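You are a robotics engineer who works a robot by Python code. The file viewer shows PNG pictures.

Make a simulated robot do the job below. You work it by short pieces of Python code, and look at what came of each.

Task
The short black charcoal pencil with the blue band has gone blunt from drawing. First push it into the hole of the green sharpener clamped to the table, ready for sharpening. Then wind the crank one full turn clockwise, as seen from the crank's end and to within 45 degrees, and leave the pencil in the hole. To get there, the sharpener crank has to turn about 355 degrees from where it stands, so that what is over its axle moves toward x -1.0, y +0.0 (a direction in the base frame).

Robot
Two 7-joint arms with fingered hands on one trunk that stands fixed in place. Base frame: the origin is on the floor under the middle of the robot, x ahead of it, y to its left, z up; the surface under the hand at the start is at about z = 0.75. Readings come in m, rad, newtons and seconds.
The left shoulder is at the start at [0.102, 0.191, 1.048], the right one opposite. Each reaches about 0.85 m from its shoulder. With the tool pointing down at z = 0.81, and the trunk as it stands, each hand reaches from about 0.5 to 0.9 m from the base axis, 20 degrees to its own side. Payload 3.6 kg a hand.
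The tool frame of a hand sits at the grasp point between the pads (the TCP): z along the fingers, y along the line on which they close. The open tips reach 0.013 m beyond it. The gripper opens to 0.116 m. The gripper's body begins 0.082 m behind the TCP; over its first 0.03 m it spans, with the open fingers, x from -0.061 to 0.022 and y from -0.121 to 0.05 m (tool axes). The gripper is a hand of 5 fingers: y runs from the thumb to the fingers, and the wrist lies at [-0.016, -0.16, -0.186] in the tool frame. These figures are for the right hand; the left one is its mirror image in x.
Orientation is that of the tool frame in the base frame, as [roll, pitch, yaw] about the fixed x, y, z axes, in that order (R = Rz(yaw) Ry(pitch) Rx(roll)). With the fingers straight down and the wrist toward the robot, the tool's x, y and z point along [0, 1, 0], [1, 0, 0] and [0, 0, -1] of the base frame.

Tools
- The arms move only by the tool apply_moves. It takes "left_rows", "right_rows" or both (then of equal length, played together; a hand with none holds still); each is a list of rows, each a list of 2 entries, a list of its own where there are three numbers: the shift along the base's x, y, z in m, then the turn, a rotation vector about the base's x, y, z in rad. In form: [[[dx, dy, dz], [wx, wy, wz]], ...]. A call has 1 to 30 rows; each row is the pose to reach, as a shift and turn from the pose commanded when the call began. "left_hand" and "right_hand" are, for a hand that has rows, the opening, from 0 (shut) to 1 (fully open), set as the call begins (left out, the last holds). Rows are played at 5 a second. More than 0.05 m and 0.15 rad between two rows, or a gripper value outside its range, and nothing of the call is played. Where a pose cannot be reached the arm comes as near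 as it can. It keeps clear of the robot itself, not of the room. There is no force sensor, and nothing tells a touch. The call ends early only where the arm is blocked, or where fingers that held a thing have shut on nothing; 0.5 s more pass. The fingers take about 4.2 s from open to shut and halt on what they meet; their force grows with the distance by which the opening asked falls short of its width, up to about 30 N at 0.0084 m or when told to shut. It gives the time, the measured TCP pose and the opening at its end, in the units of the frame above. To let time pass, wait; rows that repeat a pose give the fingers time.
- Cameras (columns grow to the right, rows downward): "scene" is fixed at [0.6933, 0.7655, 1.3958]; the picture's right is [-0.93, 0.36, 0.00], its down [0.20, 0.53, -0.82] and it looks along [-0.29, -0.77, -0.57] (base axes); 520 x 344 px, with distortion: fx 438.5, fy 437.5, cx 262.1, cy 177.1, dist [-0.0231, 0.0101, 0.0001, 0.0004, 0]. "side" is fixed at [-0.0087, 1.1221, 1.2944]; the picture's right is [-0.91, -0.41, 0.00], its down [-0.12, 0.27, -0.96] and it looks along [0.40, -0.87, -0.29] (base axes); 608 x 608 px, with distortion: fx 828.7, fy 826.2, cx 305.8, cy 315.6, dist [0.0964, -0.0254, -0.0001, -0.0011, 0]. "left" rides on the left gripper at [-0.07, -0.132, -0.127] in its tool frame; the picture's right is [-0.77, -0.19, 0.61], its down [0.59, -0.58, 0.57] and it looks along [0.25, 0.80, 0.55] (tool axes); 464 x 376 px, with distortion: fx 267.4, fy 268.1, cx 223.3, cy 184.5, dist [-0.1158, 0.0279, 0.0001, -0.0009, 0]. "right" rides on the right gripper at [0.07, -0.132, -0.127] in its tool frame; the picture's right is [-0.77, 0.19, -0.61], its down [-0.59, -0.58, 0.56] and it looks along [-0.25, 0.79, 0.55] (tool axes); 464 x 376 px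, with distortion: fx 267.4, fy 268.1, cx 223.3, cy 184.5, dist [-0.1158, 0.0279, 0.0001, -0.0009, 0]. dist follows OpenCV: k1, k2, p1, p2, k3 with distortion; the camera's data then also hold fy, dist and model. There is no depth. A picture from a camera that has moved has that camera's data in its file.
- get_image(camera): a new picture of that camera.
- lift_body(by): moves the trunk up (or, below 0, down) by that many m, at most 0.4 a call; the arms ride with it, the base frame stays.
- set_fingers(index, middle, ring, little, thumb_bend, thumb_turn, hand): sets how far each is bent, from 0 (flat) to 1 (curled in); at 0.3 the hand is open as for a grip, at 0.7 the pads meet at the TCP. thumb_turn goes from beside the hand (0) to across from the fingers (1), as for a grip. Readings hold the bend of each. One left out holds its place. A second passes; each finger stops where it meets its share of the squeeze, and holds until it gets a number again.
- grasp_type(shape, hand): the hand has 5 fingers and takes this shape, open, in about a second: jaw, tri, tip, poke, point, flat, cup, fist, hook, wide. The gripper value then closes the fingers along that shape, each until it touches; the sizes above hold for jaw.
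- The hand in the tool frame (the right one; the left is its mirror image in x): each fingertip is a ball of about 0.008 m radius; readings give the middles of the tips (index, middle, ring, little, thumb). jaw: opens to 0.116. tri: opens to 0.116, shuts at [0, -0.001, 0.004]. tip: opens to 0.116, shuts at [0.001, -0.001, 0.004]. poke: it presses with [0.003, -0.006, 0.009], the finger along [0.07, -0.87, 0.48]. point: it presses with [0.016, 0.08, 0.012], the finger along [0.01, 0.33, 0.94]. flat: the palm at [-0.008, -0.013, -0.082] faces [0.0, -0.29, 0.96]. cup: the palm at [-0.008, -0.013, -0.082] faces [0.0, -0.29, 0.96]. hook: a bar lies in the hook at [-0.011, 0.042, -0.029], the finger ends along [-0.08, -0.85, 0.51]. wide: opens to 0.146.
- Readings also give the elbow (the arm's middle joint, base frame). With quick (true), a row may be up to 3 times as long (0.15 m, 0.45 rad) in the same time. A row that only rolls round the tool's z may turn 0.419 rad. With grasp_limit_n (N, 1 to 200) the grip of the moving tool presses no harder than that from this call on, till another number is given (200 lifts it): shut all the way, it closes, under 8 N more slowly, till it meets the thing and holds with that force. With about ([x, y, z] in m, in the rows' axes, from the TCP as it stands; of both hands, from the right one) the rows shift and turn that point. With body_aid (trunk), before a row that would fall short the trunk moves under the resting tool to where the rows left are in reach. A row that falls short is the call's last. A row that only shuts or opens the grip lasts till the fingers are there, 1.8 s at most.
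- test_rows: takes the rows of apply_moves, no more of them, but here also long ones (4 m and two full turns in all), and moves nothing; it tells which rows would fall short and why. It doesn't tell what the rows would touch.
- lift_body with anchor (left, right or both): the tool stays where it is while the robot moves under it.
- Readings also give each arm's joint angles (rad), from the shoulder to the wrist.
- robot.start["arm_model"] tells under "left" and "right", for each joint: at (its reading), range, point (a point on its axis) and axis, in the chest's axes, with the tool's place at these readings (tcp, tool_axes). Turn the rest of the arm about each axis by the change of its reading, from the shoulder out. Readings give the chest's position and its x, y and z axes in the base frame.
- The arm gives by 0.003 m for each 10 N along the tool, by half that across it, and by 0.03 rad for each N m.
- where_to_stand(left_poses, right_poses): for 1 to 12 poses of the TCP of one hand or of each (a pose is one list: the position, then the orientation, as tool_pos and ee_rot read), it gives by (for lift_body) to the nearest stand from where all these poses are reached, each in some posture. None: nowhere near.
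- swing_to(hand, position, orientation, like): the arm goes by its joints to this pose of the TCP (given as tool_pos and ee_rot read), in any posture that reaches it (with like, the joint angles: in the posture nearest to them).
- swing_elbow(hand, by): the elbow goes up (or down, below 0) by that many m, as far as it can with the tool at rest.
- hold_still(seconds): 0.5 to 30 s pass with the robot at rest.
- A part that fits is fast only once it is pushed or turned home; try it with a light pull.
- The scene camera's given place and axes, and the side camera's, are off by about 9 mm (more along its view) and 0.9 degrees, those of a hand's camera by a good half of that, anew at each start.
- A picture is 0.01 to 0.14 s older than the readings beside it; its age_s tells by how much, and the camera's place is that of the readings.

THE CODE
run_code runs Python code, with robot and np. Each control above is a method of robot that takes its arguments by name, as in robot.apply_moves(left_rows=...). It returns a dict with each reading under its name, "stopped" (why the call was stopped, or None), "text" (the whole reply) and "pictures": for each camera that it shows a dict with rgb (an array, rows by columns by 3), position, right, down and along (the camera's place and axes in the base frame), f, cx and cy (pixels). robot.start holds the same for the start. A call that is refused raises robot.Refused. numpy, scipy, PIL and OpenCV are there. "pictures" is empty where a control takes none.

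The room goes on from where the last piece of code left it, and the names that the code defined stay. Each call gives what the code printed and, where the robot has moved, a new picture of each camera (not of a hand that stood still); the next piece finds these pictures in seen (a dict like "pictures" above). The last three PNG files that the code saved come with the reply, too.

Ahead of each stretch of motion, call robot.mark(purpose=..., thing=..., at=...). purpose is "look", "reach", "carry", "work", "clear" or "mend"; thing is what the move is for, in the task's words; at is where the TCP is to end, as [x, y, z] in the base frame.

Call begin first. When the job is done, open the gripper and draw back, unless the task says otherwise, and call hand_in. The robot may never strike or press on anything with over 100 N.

Request:
begin()

```text
The code runs in /workdir/runs/start0.
t: 0.0
left_tool_pos: [0.4854, 0.3522, 1.1047]
left_ee_rot: [3.141, 0.002, 1.572]
left_opening: 0.116
left_shape: jaw
left_bend: [0.3, 0.3, 0.3, 0.3, 0.3, 0.98]
left_fingertips: [[-0.0094, 0.0666, 0.005], [0.0097, 0.0662, 0.0049], [0.0278, 0.0659, -0.0006], [0.044, 0.0658, -0.0197], [-0.0002, -0.0664, 0.0034]]
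left_joint angles: [0.84, 1.438, 0.445, 1.997, 1.393, -1.859, 0.532]
left_elbow: [0.2133, 0.4852, 1.0517]
right_tool_pos: [0.5979, -0.039, 1.1233]
right_ee_rot: [-3.141, -0.001, 1.571]
right_opening: 0.116
right_shape: jaw
right_bend: [0.3, 0.3, 0.3, 0.3, 0.3, 0.98]
right_fingertips: [[0.0079, 0.0666, 0.005], [-0.0101, 0.0666, 0.0052], [-0.0273, 0.0655, 0.0001], [-0.0438, 0.0664, -0.0207], [0.0, -0.0662, 0.0038]]
right_joint angles: [1.796, 0.731, -0.555, 1.752, 0.916, -2.011, 1.009]
right_elbow: [0.4067, -0.2715, 1.1186]
trunk travel left (down, up): [-0.242, 0.521]
chest position: [0.0667, 0.0, 1.0492]
chest axes: [[0.9749, -0.0003, -0.2226], [0.0002, 1.0, -0.0002], [0.2226, 0.0002, 0.9749]]
at 0 s; pictures: scene, right, left, side
```

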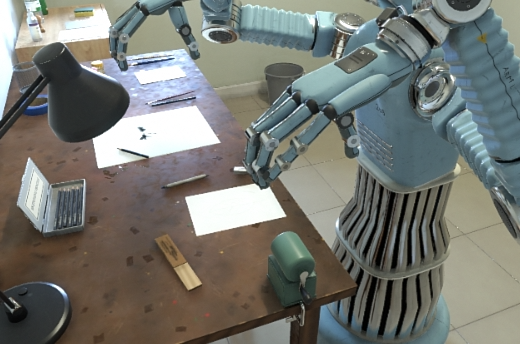

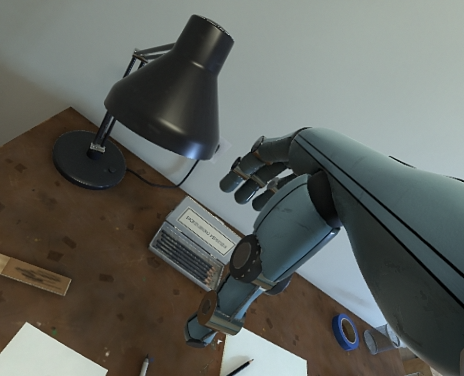

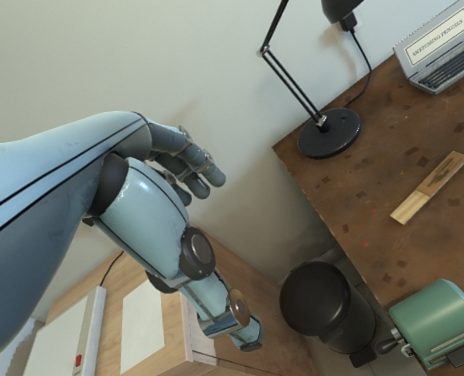

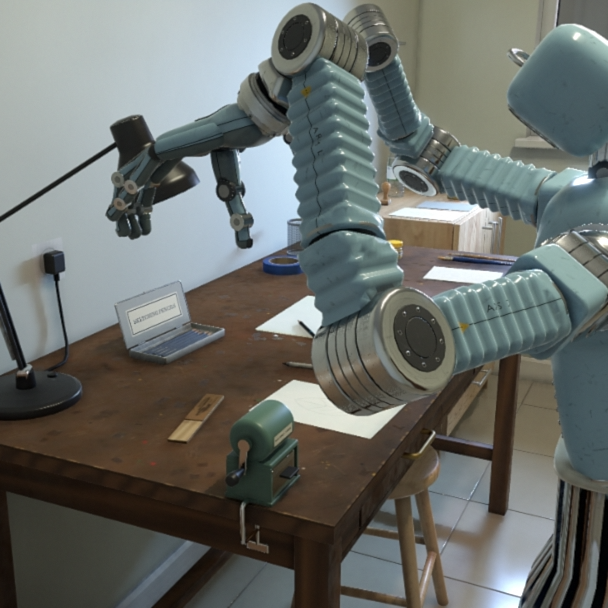

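```python
import cv2, json
from PIL import Image
S=robot.start
print(S.keys())
print(S['text'])
print(S['arm_model'])
for k,p in S['pictures'].items():
    print(k,{a:b for a,b in p.items() if a!='rgb'}, p['rgb'].shape)
def crop(p,box,s,name):
    im=Image.fromarray(p['rgb'] if isinstance(p,dict) else p).crop(box)
    im=im.resize((int(im.width*s),int(im.height*s)),Image.BICUBIC); im.save(name)
P0=S['pictures']
crop(P0['scene'],(0,0,520,344),3,'a.png')
crop(P0['scene'],(240,215,340,335),9,'b.png')
crop(P0['side'],(200,380,330,560),6,'c.png')
```

```text
dict_keys(['stopped', 'text', 't', 'left_tool_pos', 'left_ee_rot', 'left_opening', 'left_shape', 'left_bend', 'left_fingertips', 'left_joint angles', 'left_elbow', 'right_tool_pos', 'right_ee_rot', 'right_opening', 'right_shape', 'right_bend', 'right_fingertips', 'right_joint angles', 'right_elbow', 'trunk travel left (down, up)', 'chest position', 'chest axes', 'pictures', 'arm_model'])
t: 0.0
left_tool_pos: [0.4854, 0.3522, 1.1047]
left_ee_rot: [3.141, 0.002, 1.572]
left_opening: 0.116
left_shape: jaw
left_bend: [0.3, 0.3, 0.3, 0.3, 0.3, 0.98]
left_fingertips: [[-0.0094, 0.0666, 0.005], [0.0097, 0.0662, 0.0049], [0.0278, 0.0659, -0.0006], [0.044, 0.0658, -0.0197], [-0.0002, -0.0664, 0.0034]]
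left_joint angles: [0.84, 1.438, 0.445, 1.997, 1.393, -1.859, 0.532]
left_elbow: [0.2133, 0.4852, 1.0517]
right_tool_pos: [0.5979, -0.039, 1.1233]
right_ee_rot: [-3.141, -0.001, 1.571]
right_opening: 0.116
right_shape: jaw
right_bend: [0.3, 0.3, 0.3, 0.3, 0.3, 0.98]
right_fingertips: [[0.0079, 0.0666, 0.005], [-0.0101, 0.0666, 0.0052], [-0.0273, 0.0655, 0.0001], [-0.0438, 0.0664, -0.0207], [0.0, -0.0662, 0.0038]]
right_joint angles: [1.796, 0.731, -0.555, 1.752, 0.916, -2.011, 1.009]
right_elbow: [0.4067, -0.2715, 1.1186]
trunk travel left (down, up): [-0.242, 0.521]
chest position: [0.0667, 0.0, 1.0492]
chest axes: [[0.9749, -0.0003, -0.2226], [0.0002, 1.0, -0.0002], [0.2226, 0.0002, 0.9749]]
{'left': {'at': [0.83968, 1.4385, 0.44593, 1.99735, 1.39312, -1.85912, 0.53267], 'range': [[-1.15192, 2.96706], [-0.40143, 2.56563], [-2.56563, 2.56563], [0.03491, 2.51327], [-2.86234, 2.86234], [-2.00713, 2.00713], [-3.00197, 3.00197]], 'point': [[0.0195, 0.1243, 0.0001], [0.0345, 0.1904, 0.0065], [0.0637, 0.2793, 0.0066], [0.1409, 0.4838, 0.0345], [0.1671, 0.4629, 0.1251], [0.1972, 0.3675, 0.2935], [0.2452, 0.3675, 0.2667]], 'axis': [[0.0002, -0.9553, -0.2958], [0.6675, -0.2201, 0.7114], [-0.3118, -0.9501, -0.0014], [0.8979, -0.2942, -0.3274], [-0.1538, 0.4871, -0.8597], [-0.2472, -0.8613, -0.4438], [-0.8735, -0.0002, 0.4869]], 'slides': [False, False, False, False, False, False, False], 'tcp': [0.3948, 0.3513, 0.1475], 'tool_axes': [[-0.0001, 1.0, 0.0002], [0.9749, 0.0, 0.2226], [0.2226, 0.0002, -0.9749]]}, 'right': {'at': [1.79612, 0.73094, -0.55432, 1.75266, 0.917, -2.00992, 1.00845], 'range': [[-1.15192, 2.96706], [-0.40143, 2.56563], [-2.56563, 2.56563], [0.03491, 2.51327], [-2.86234, 2.86234], [-2.00713, 2.00713], [-3.00197, 3.00197]], 'point': [[0.0196, -0.1248, 0.0], [0.0392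, -0.1856, 0.0235], [0.122, -0.2174, 0.0533], [0.3161, -0.2705, 0.143], [0.3291, -0.2059, 0.2137], [0.3023, -0.056, 0.3368], [0.3503, -0.056, 0.31]], 'axis': [[-0.0001, -0.9554, 0.2953], [0.2238, -0.2878, -0.9312], [0.8855, -0.3392, 0.3177], [-0.4641, -0.6101, 0.6422], [-0.1366, 0.7656, 0.6286], [0.4124, -0.533, 0.7388], [0.8733, 0.0004, -0.4872]], 'slides': [False, False, False, False, False, False, False], 'tcp': [0.4998, -0.0397, 0.1907], 'tool_axes': [[-0.0004, 1.0, 0.0001], [0.975, 0.0004, 0.2223], [0.2223, 0.0002, -0.975]]}}
scene {'position': array([0.6933, 0.7655, 1.3958]), 'right': array([-0.9341,  0.3571,  0.    ]), 'down': array([ 0.204 ,  0.5336, -0.8208]), 'along': array([-0.2931, -0.7666, -0.5713]), 'f': 438.5, 'cx': 262.1, 'cy': 177.1, 'fy': 437.5, 'dist': array([-0.0231,  0.0101,  0.0001,  0.0004,  0.    ]), 'model': 'radial', 'age_s': 0.02} (344, 520, 3)
right {'position': array([0.4653, 0.029 , 1.2501]), 'right': array([ 0.1886, -0.7685,  0.6113]), 'down': array([-0.577 , -0.5904, -0.5644]), 'along': array([ 0.7947, -0.2463, -0.5547]), 'f': 267.4, 'cx': 223.3, 'cy': 184.5, 'fy': 268.1, 'dist': array([-1.158e-01,  2.790e-02,  1.000e-04, -9.000e-04,  0.000e+00]), 'model': 'radial', 'age_s': 0.022} (376, 464, 3)
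left {'position': array([0.354 , 0.2809, 1.2323]), 'right': array([-0.1872, -0.7689, -0.6113]), 'down': array([-0.5768,  0.5898, -0.5652]), 'along': array([ 0.7951,  0.2468, -0.554 ]), 'f': 267.4, 'cx': 223.3, 'cy': 184.5, 'fy': 268.1, 'dist': array([-1.158e-01,  2.790e-02,  1.000e-04, -9.000e-04,  0.000e+00]), 'model': 'radial', 'age_s': 0.045} (376, 464, 3)
side {'position': array([-0.0087,  1.1221,  1.2944]), 'right': array([-0.9107, -0.4132,  0.    ]), 'down': array([-0.1212,  0.2671, -0.956 ]), 'along': array([ 0.395 , -0.8706, -0.2933]), 'f': 828.7, 'cx': 305.8, 'cy': 315.6, 'fy': 826.2, 'dist': array([ 0.0964, -0.0254, -0.0001, -0.0011,  0.    ]), 'model': 'radial', 'age_s': 0.043} (608, 608, 3)
at 0 s; pictures: a.png, b.png, c.png
```

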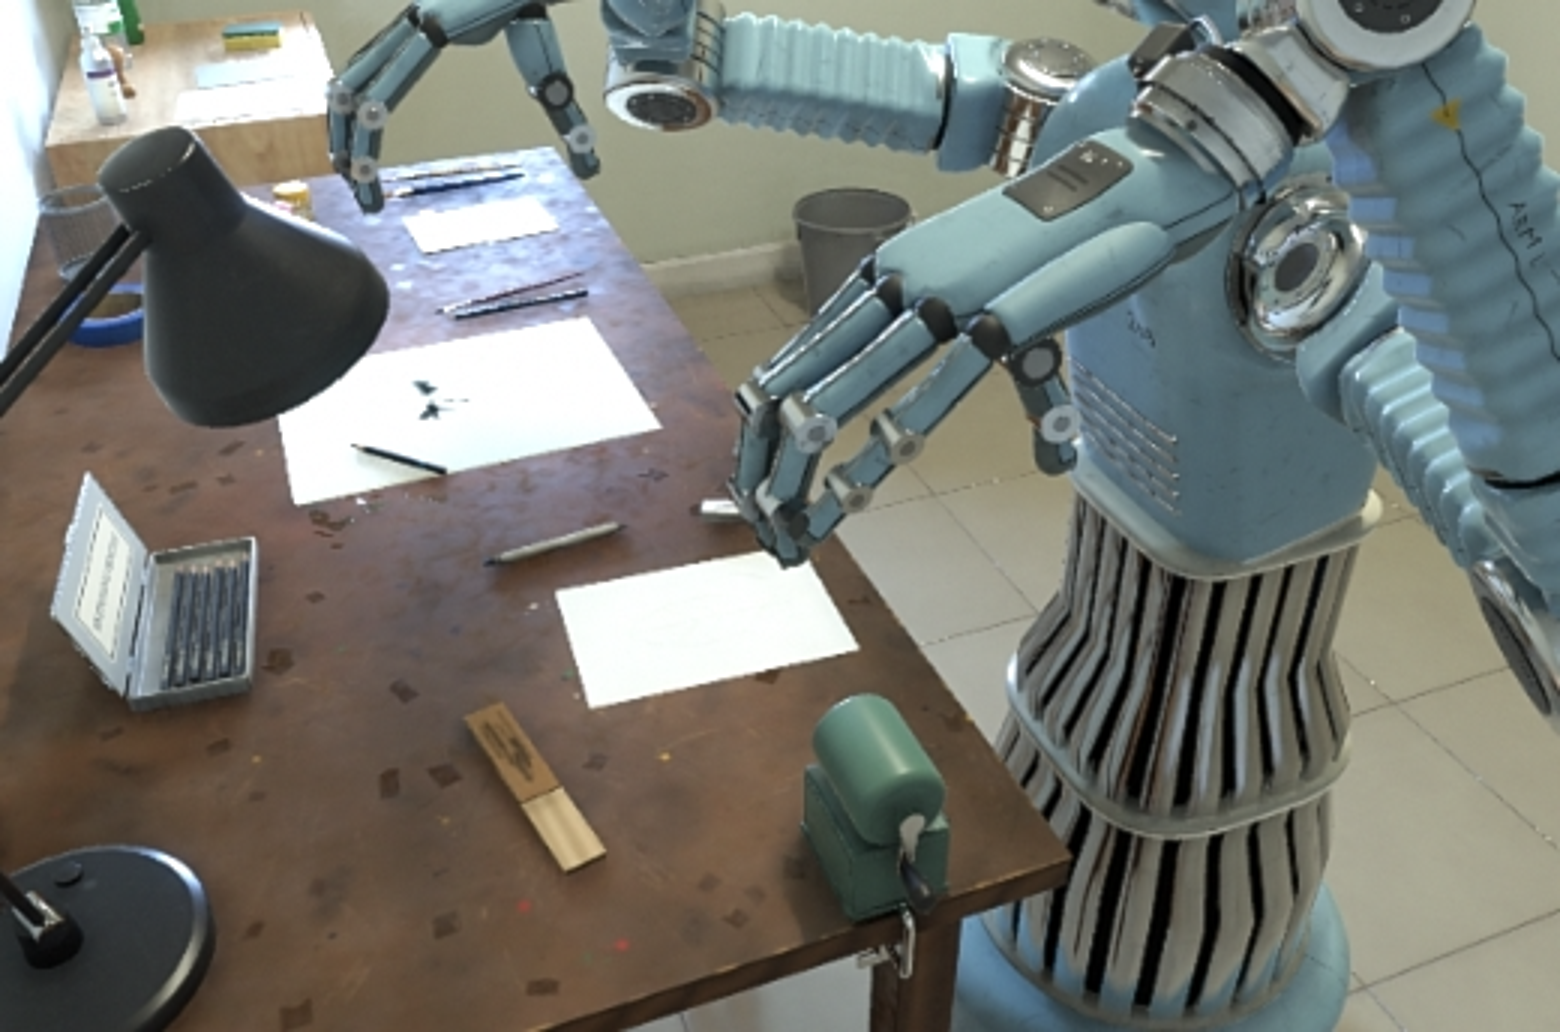

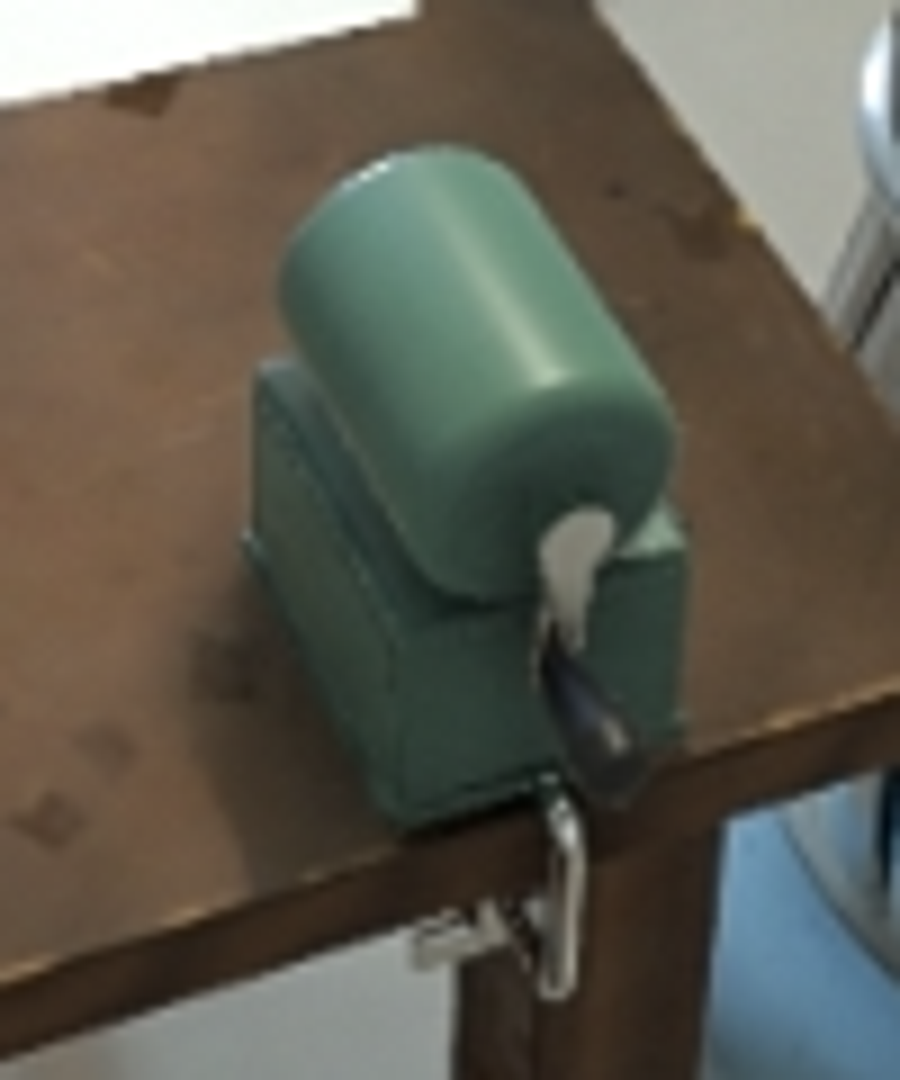

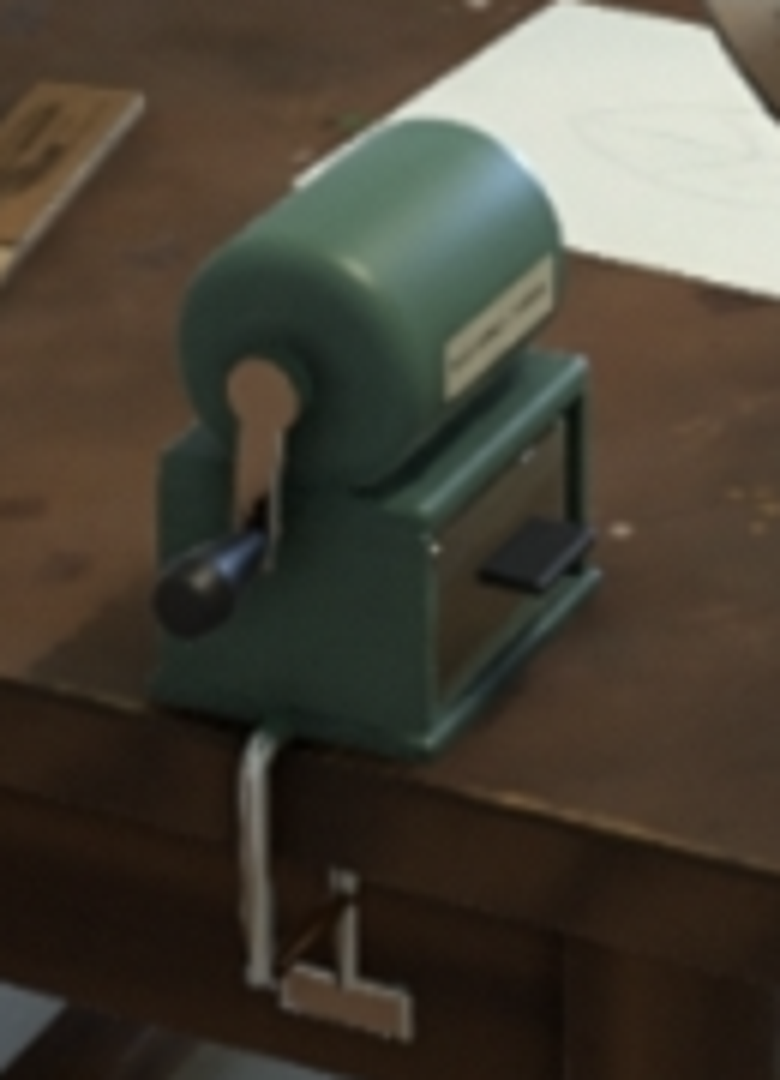

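```python
from scipy.spatial.transform import Rotation as Rot
from PIL import ImageDraw
def K(p): return np.array([[p['f'],0,p['cx']],[0,p['fy'],p['cy']],[0,0,1.]])
def Rc(p):
    M=np.array([p['right'],p['down'],p['along']]).T
    U,_,V=np.linalg.svd(M); return U@V
def ray(p,uv):
    n=cv2.undistortPoints(np.array([[uv]],float),K(p),np.array(p['dist'],float))[0,0]
    d=Rc(p)@np.array([n[0],n[1],1.]); return np.array(p['position'],float),d/np.linalg.norm(d)
def onz(p,uv,z):
    o,d=ray(p,uv); return o+d*(z-o[2])/d[2]
def onp(p,uv,ax,val):
    o,d=ray(p,uv); return o+d*(val-o[ax])/d[ax]
def proj(p,X):
    X=np.atleast_2d(np.array(X,float)); Y=(X-p['position'])@Rc(p)
    uv,_=cv2.projectPoints(Y.reshape(-1,1,3),np.zeros(3),np.zeros(3),K(p),np.array(p['dist'],float)); return uv.reshape(-1,2).squeeze()
def tri(*obs):
    A=np.zeros((3,3));b=np.zeros(3)
    for p,uv in obs:
        o,d=ray(p,uv);M=np.eye(3)-np.outer(d,d);A+=M;b+=M@o
    X=np.linalg.solve(A,b)
    return X,[np.round(proj(p,X)-np.array(uv),1) for p,uv in obs]
def gcrop(p,box,s,name,step=10,pts=None,gamma=1.0):
    a=p['rgb'] if isinstance(p,dict) else p
    if gamma!=1: a=(255*(a/255.)**gamma).astype(np.uint8)
    im=Image.fromarray(a).crop(box)
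    im=im.resize((int(im.width*s),int(im.height*s)),Image.BICUBIC)
    d=ImageDraw.Draw(im)
    for u in range((box[0]//step+1)*step,box[2],step):
        x=(u-box[0]+.5)*s; d.line([(x,0),(x,8)],fill=(255,255,0)); d.text((x+2,8),str(u),fill=(255,255,0))
        for v in range((box[1]//step+1)*step,box[3],step):
            y=(v-box[1]+.5)*s; d.ellipse([x-1,y-1,x+1,y+1],fill=(255,0,255))
    for v in range((box[1]//step+1)*step,box[3],step):
        y=(v-box[1]+.5)*s; d.line([(0,y),(8,y)],fill=(255,255,0)); d.text((10,y-5),str(v),fill=(255,255,0))
    if pts is not None:
        for q in np.atleast_2d(pts):
            x=(q[0]-box[0]+.5)*s;y=(q[1]-box[1]+.5)*s
            d.ellipse([x-2,y-2,x+2,y+2],fill=(255,0,0))
    im.save(name); return im
np.set_printoptions(precision=4,suppress=True)
gcrop(P0['scene'],(85,100,230,180),9,'a.png')
gcrop(P0['right'],(130,310,320,376),7,'b.png')
gcrop(P0['left'],(340,265,464,376),9,'c.png')
print(onz(P0['scene'],(117,148),.754),onz(P0['scene'],(148.5,157),.754))
```

```text
[ 0.6974 -0.3786  0.754 ] [ 0.6211 -0.2978  0.754 ]
at 0 s; pictures: a.png, b.png, c.png
```

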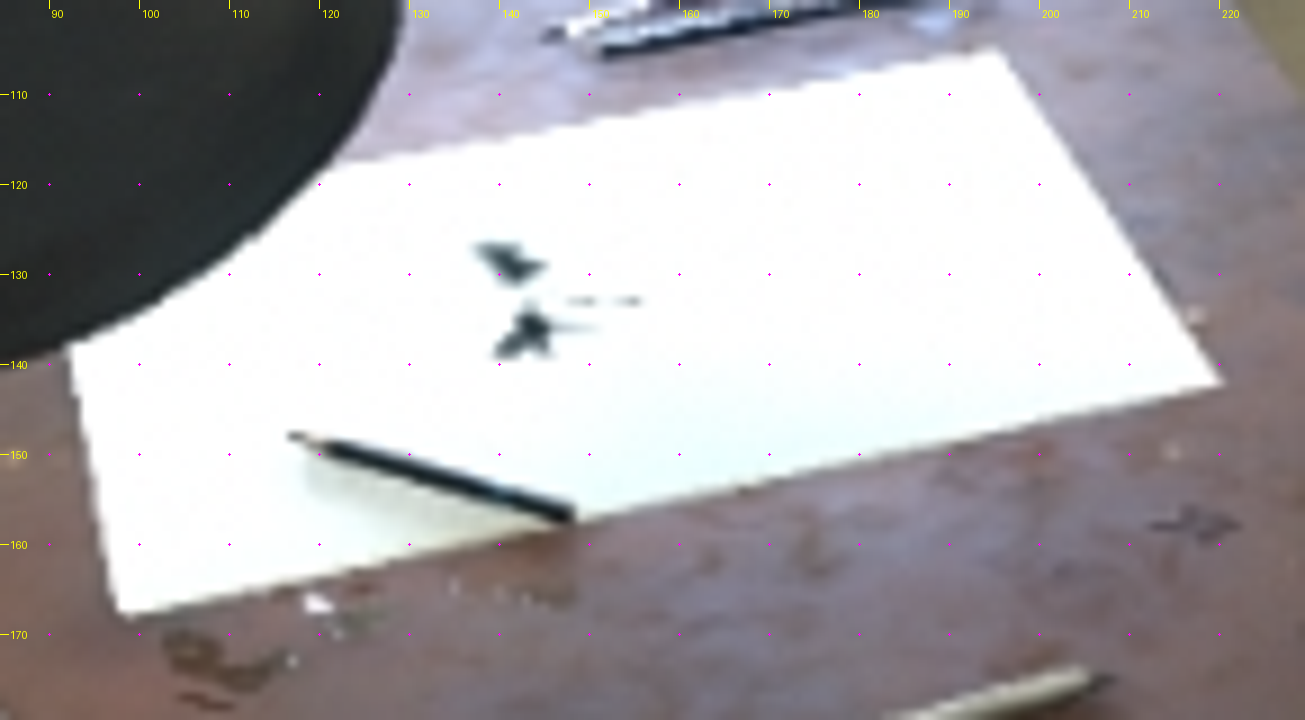

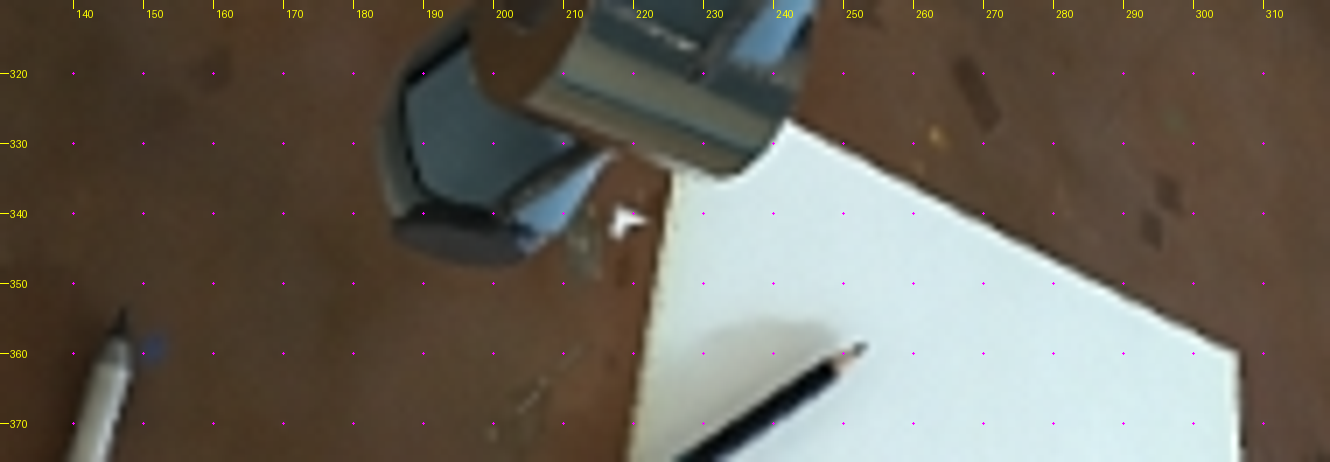

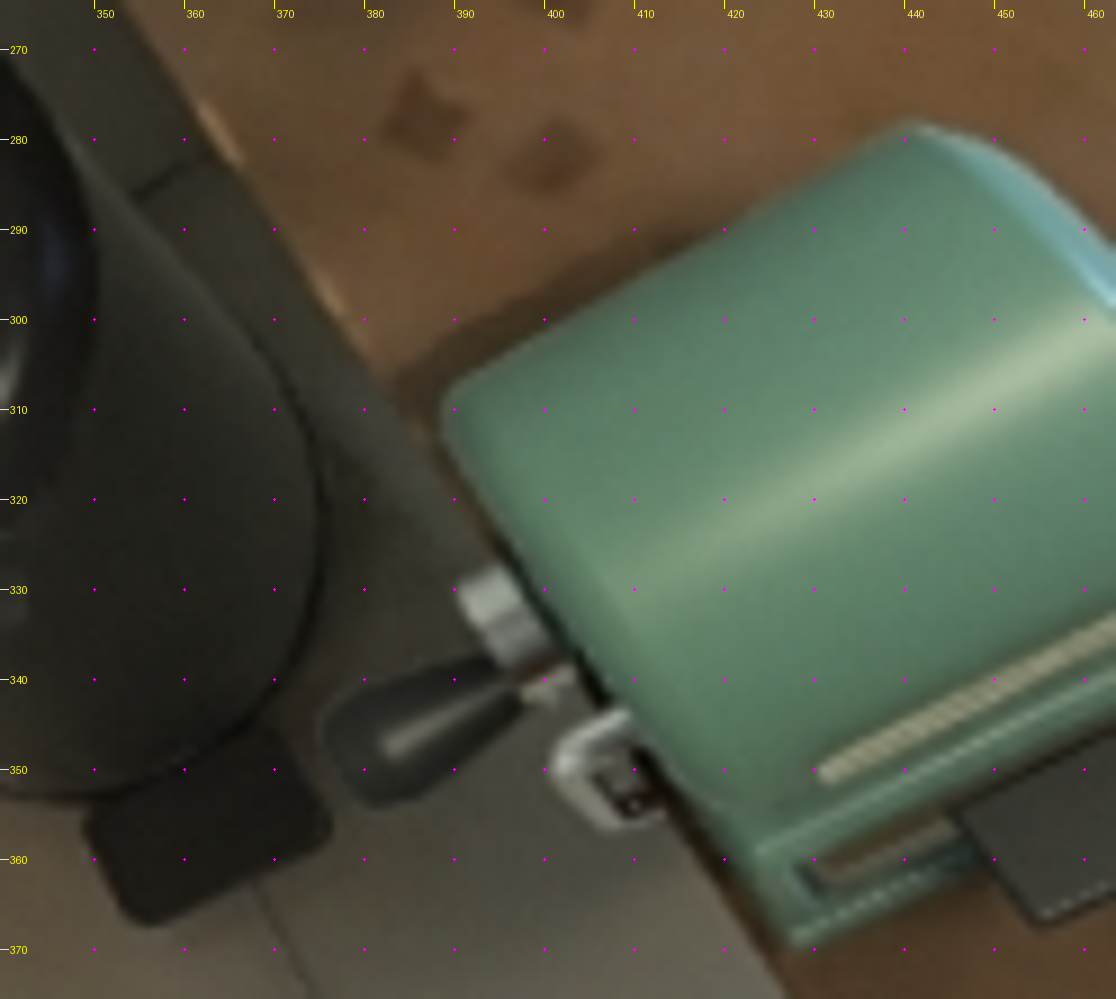

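```python
def avg(cam,n=8):
    ps=[]
    for i in range(n):
        r=robot.get_image(camera=cam); ps.append(r['pictures'][cam])
    p=dict(ps[-1]); p['rgb']=np.mean([q['rgb'].astype(float) for q in ps],0).round().astype(np.uint8)
    for k in ['position','right','down','along']: p[k]=np.mean([q[k] for q in ps],0)
    return p
A0={c:avg(c,6) for c in ['scene','side','left','right']}
print(np.abs(A0['side']['rgb'].astype(float)-P0['side']['rgb']).mean())
gcrop(A0['side'],(100,230,340,460),5.5,'a.png',gamma=.8)
gcrop(A0['side'],(330,220,540,460),5,'b.png',gamma=.8)
gcrop(A0['scene'],(100,35,230,120),10,'c.png')
```

```text
0.6320234952100646
at 0 s; pictures: a.png, b.png, c.png
```

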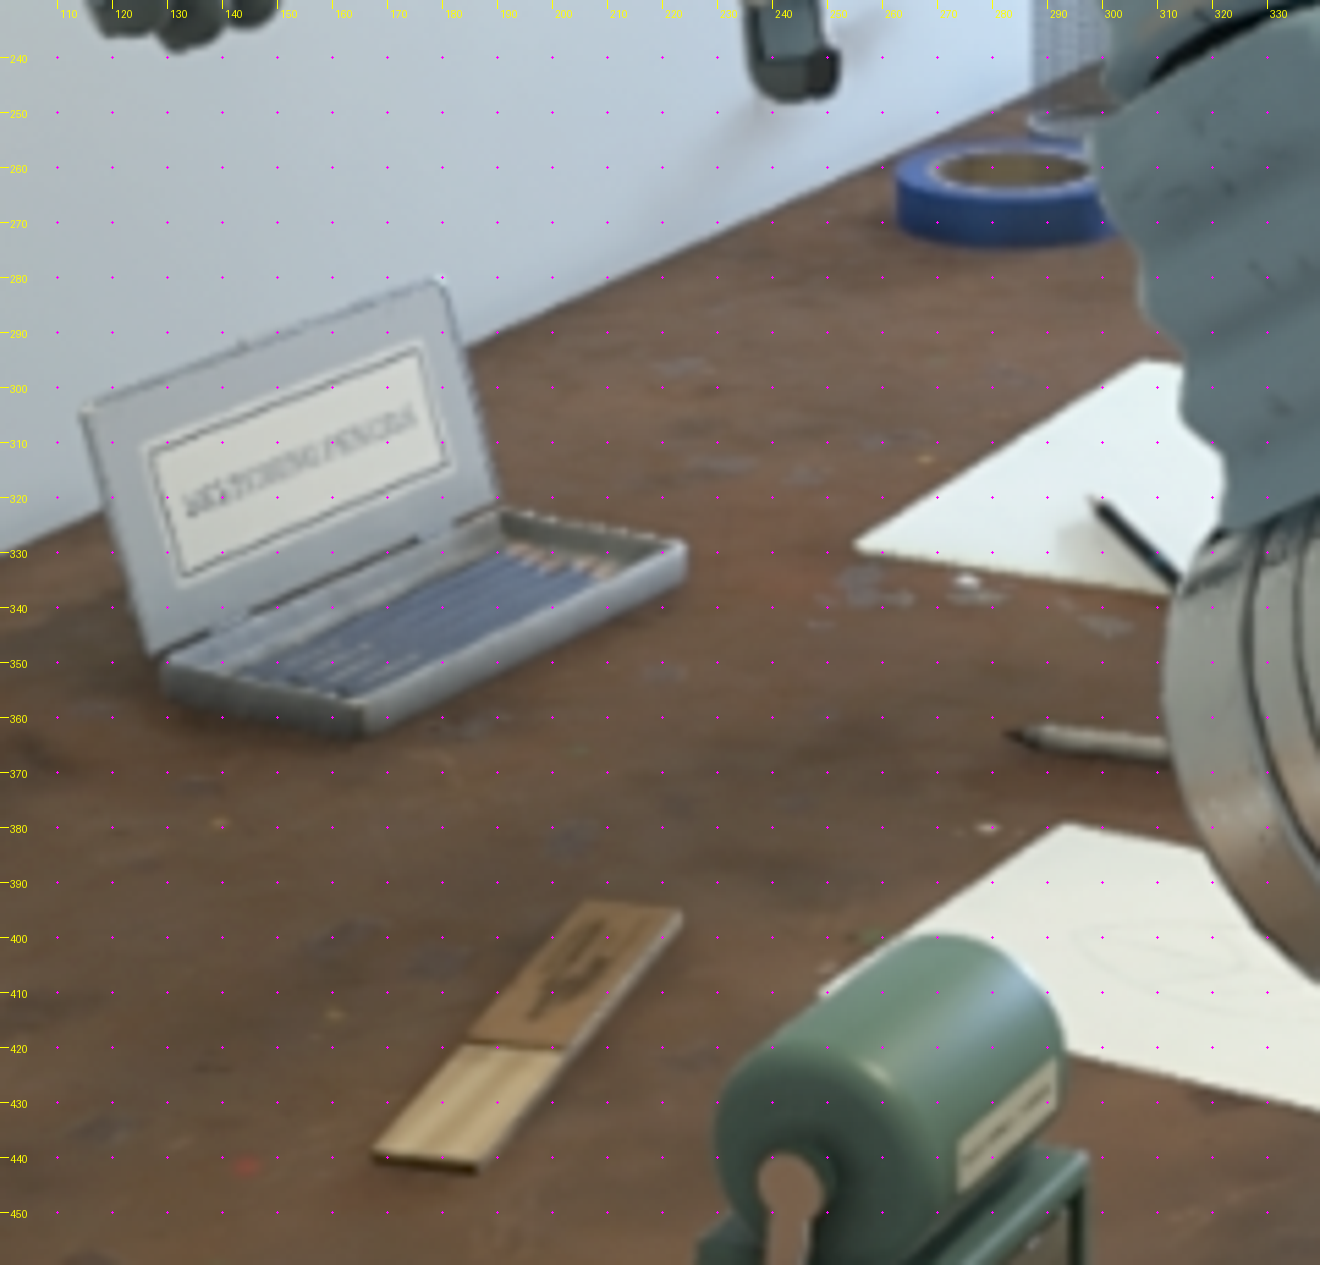

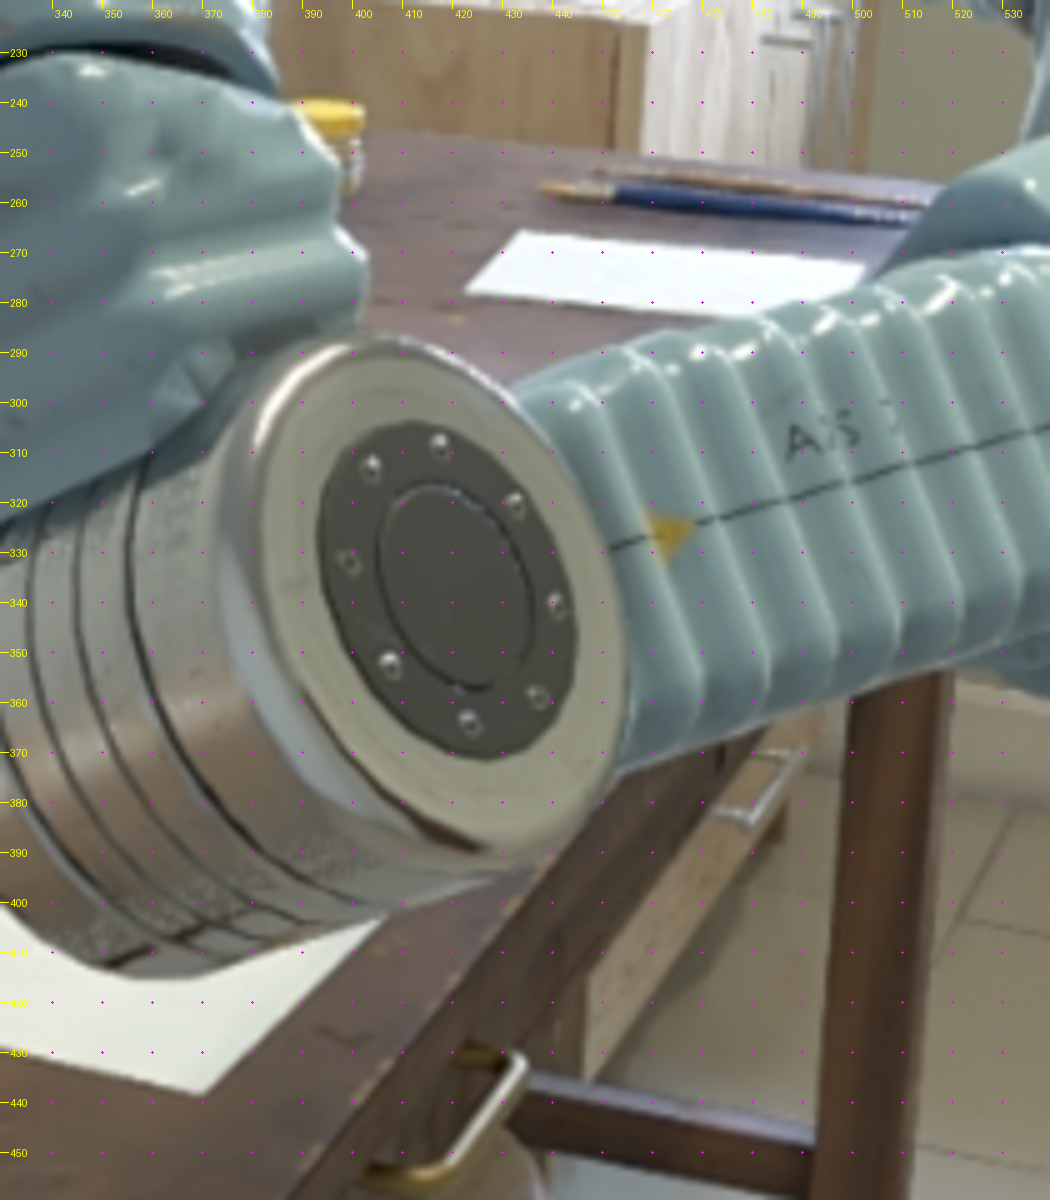

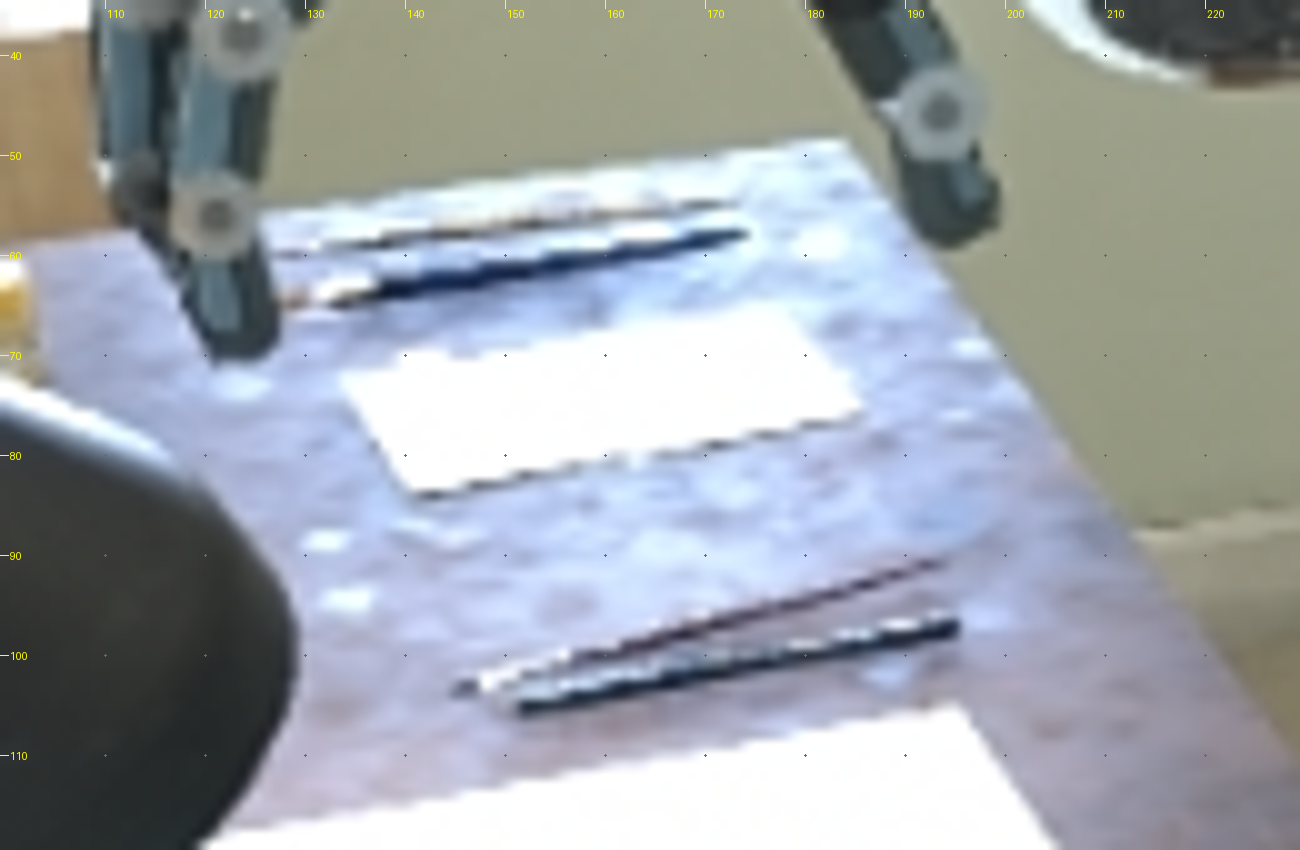

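```python
gcrop(A0['scene'],(135,160,365,344),6,'a.png')
gcrop(A0['right'],(0,180,250,376),5.5,'b.png',gamma=.7)
gcrop(A0['left'],(260,0,464,300),4.5,'c.png',gamma=.8)
```

```text
at 0 s; pictures: a.png, b.png, c.png
```

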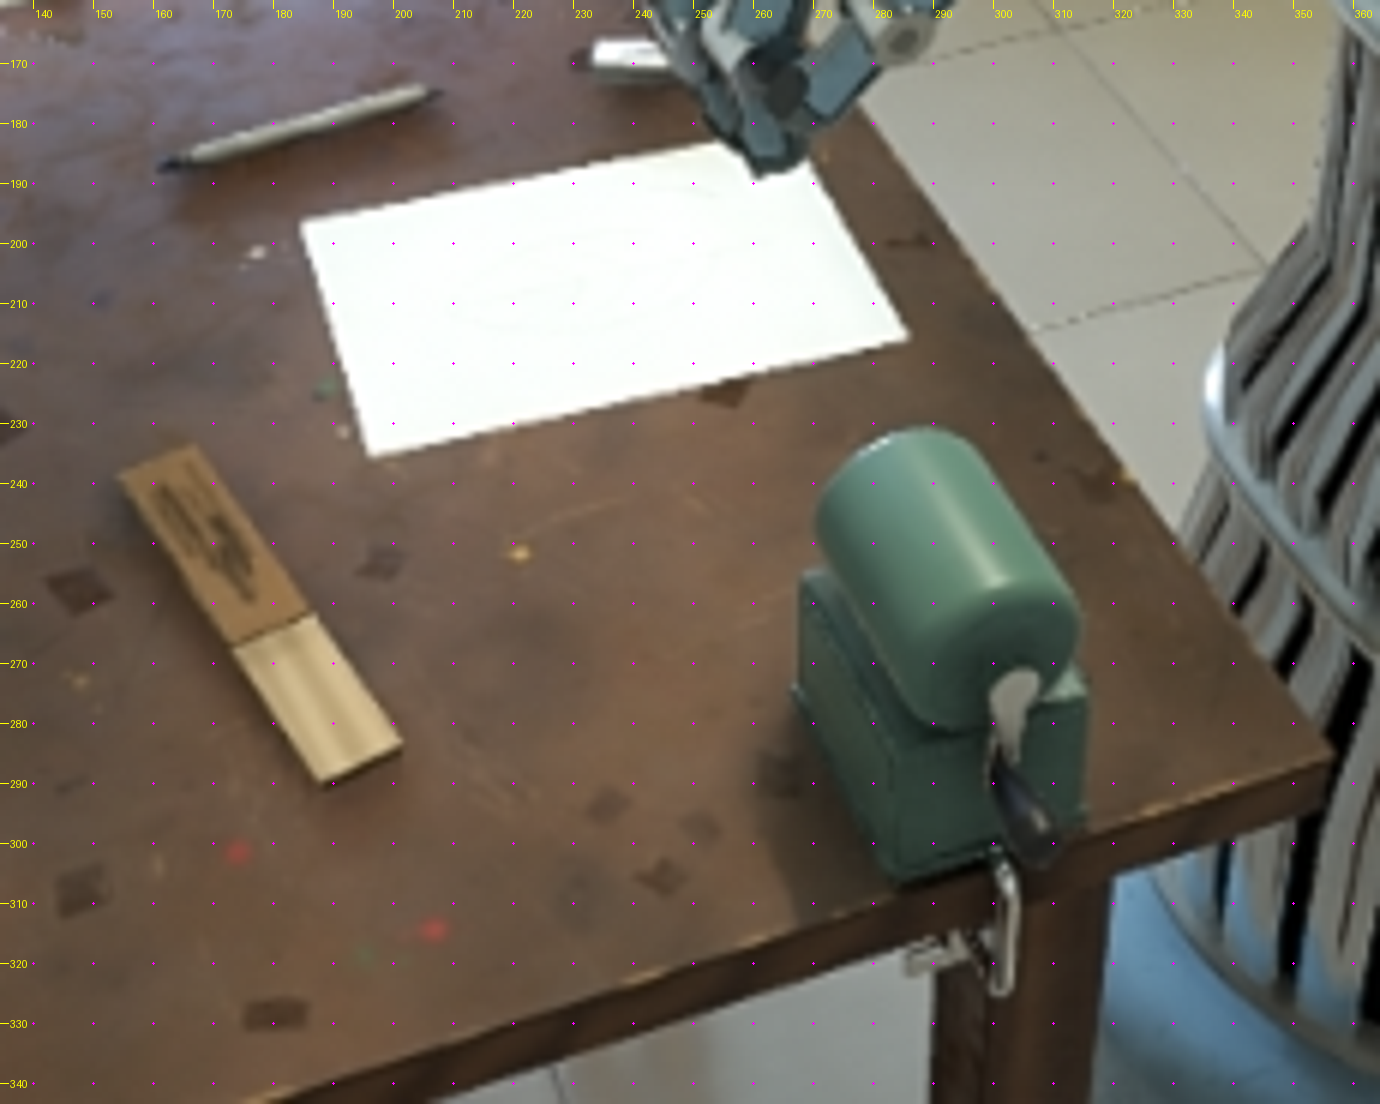

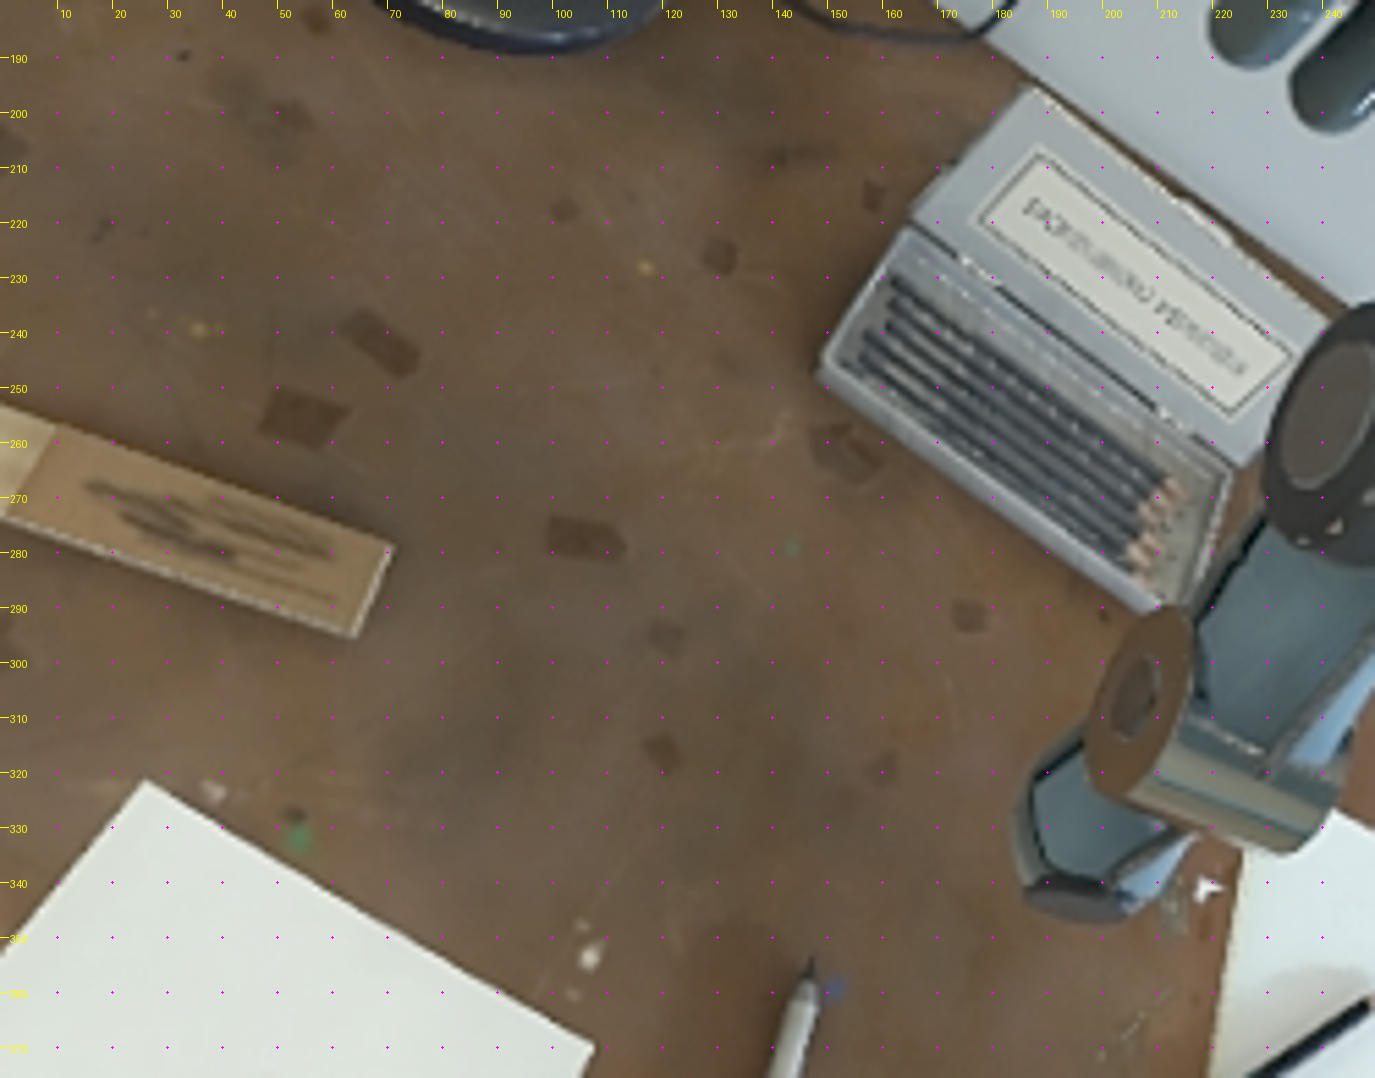

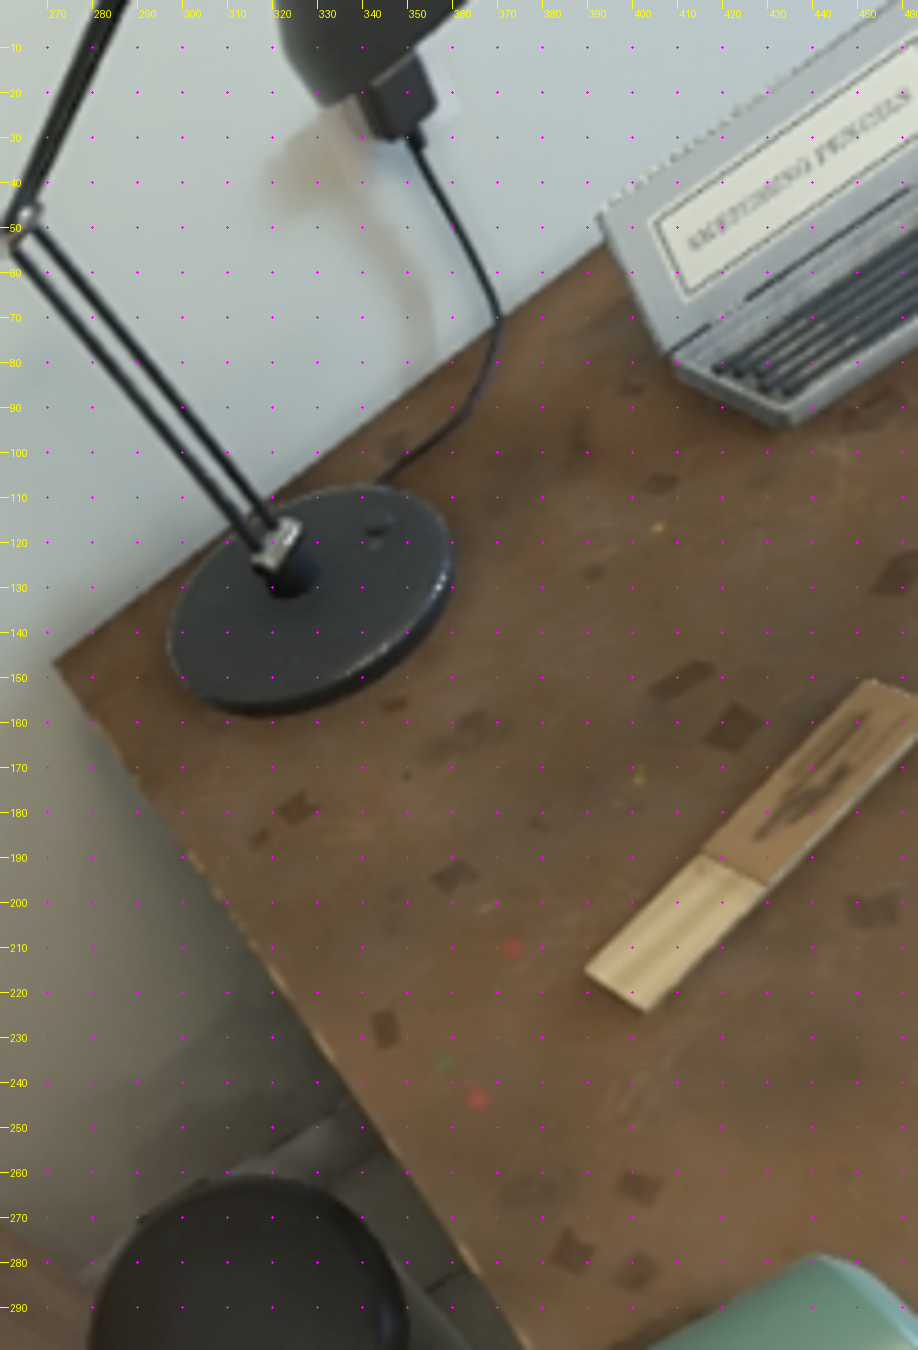

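```python
def pose(r,h):
    return np.array(r[h+'_tool_pos']),Rot.from_euler('xyz',r[h+'_ee_rot']).as_matrix()
def tips(r,h):
    p,R=pose(r,h); return p+np.array(r[h+'_fingertips'])@R.T
gcrop(A0['scene'],(0,140,160,300),8,'a.png',gamma=.8)
gcrop(A0['side'],(60,370,350,560),5,'b.png',gamma=.6)
im1=gcrop(A0['side'],(90,170,270,260),7,'c.png',gamma=.7,pts=proj(A0['side'],tips(S,'left')))
im2=gcrop(A0['scene'],(100,30,380,200),4.5,'c.png',gamma=.7,pts=proj(A0['scene'],np.vstack([tips(S,'left'),tips(S,'right')])))
def stack(ims,name,horiz=False):
    if horiz:
        W=sum(i.width for i in ims);H=max(i.height for i in ims)
    else:
        W=max(i.width for i in ims);H=sum(i.height for i in ims)
    o=Image.new('RGB',(W,H));k=0
    for i in ims:
        o.paste(i,(k,0) if horiz else (0,k));k+=i.width if horiz else i.height
    o.save(name)
stack([im1,im2],'c.png')
```

```text
at 0 s; pictures: a.png, b.png, c.png
```

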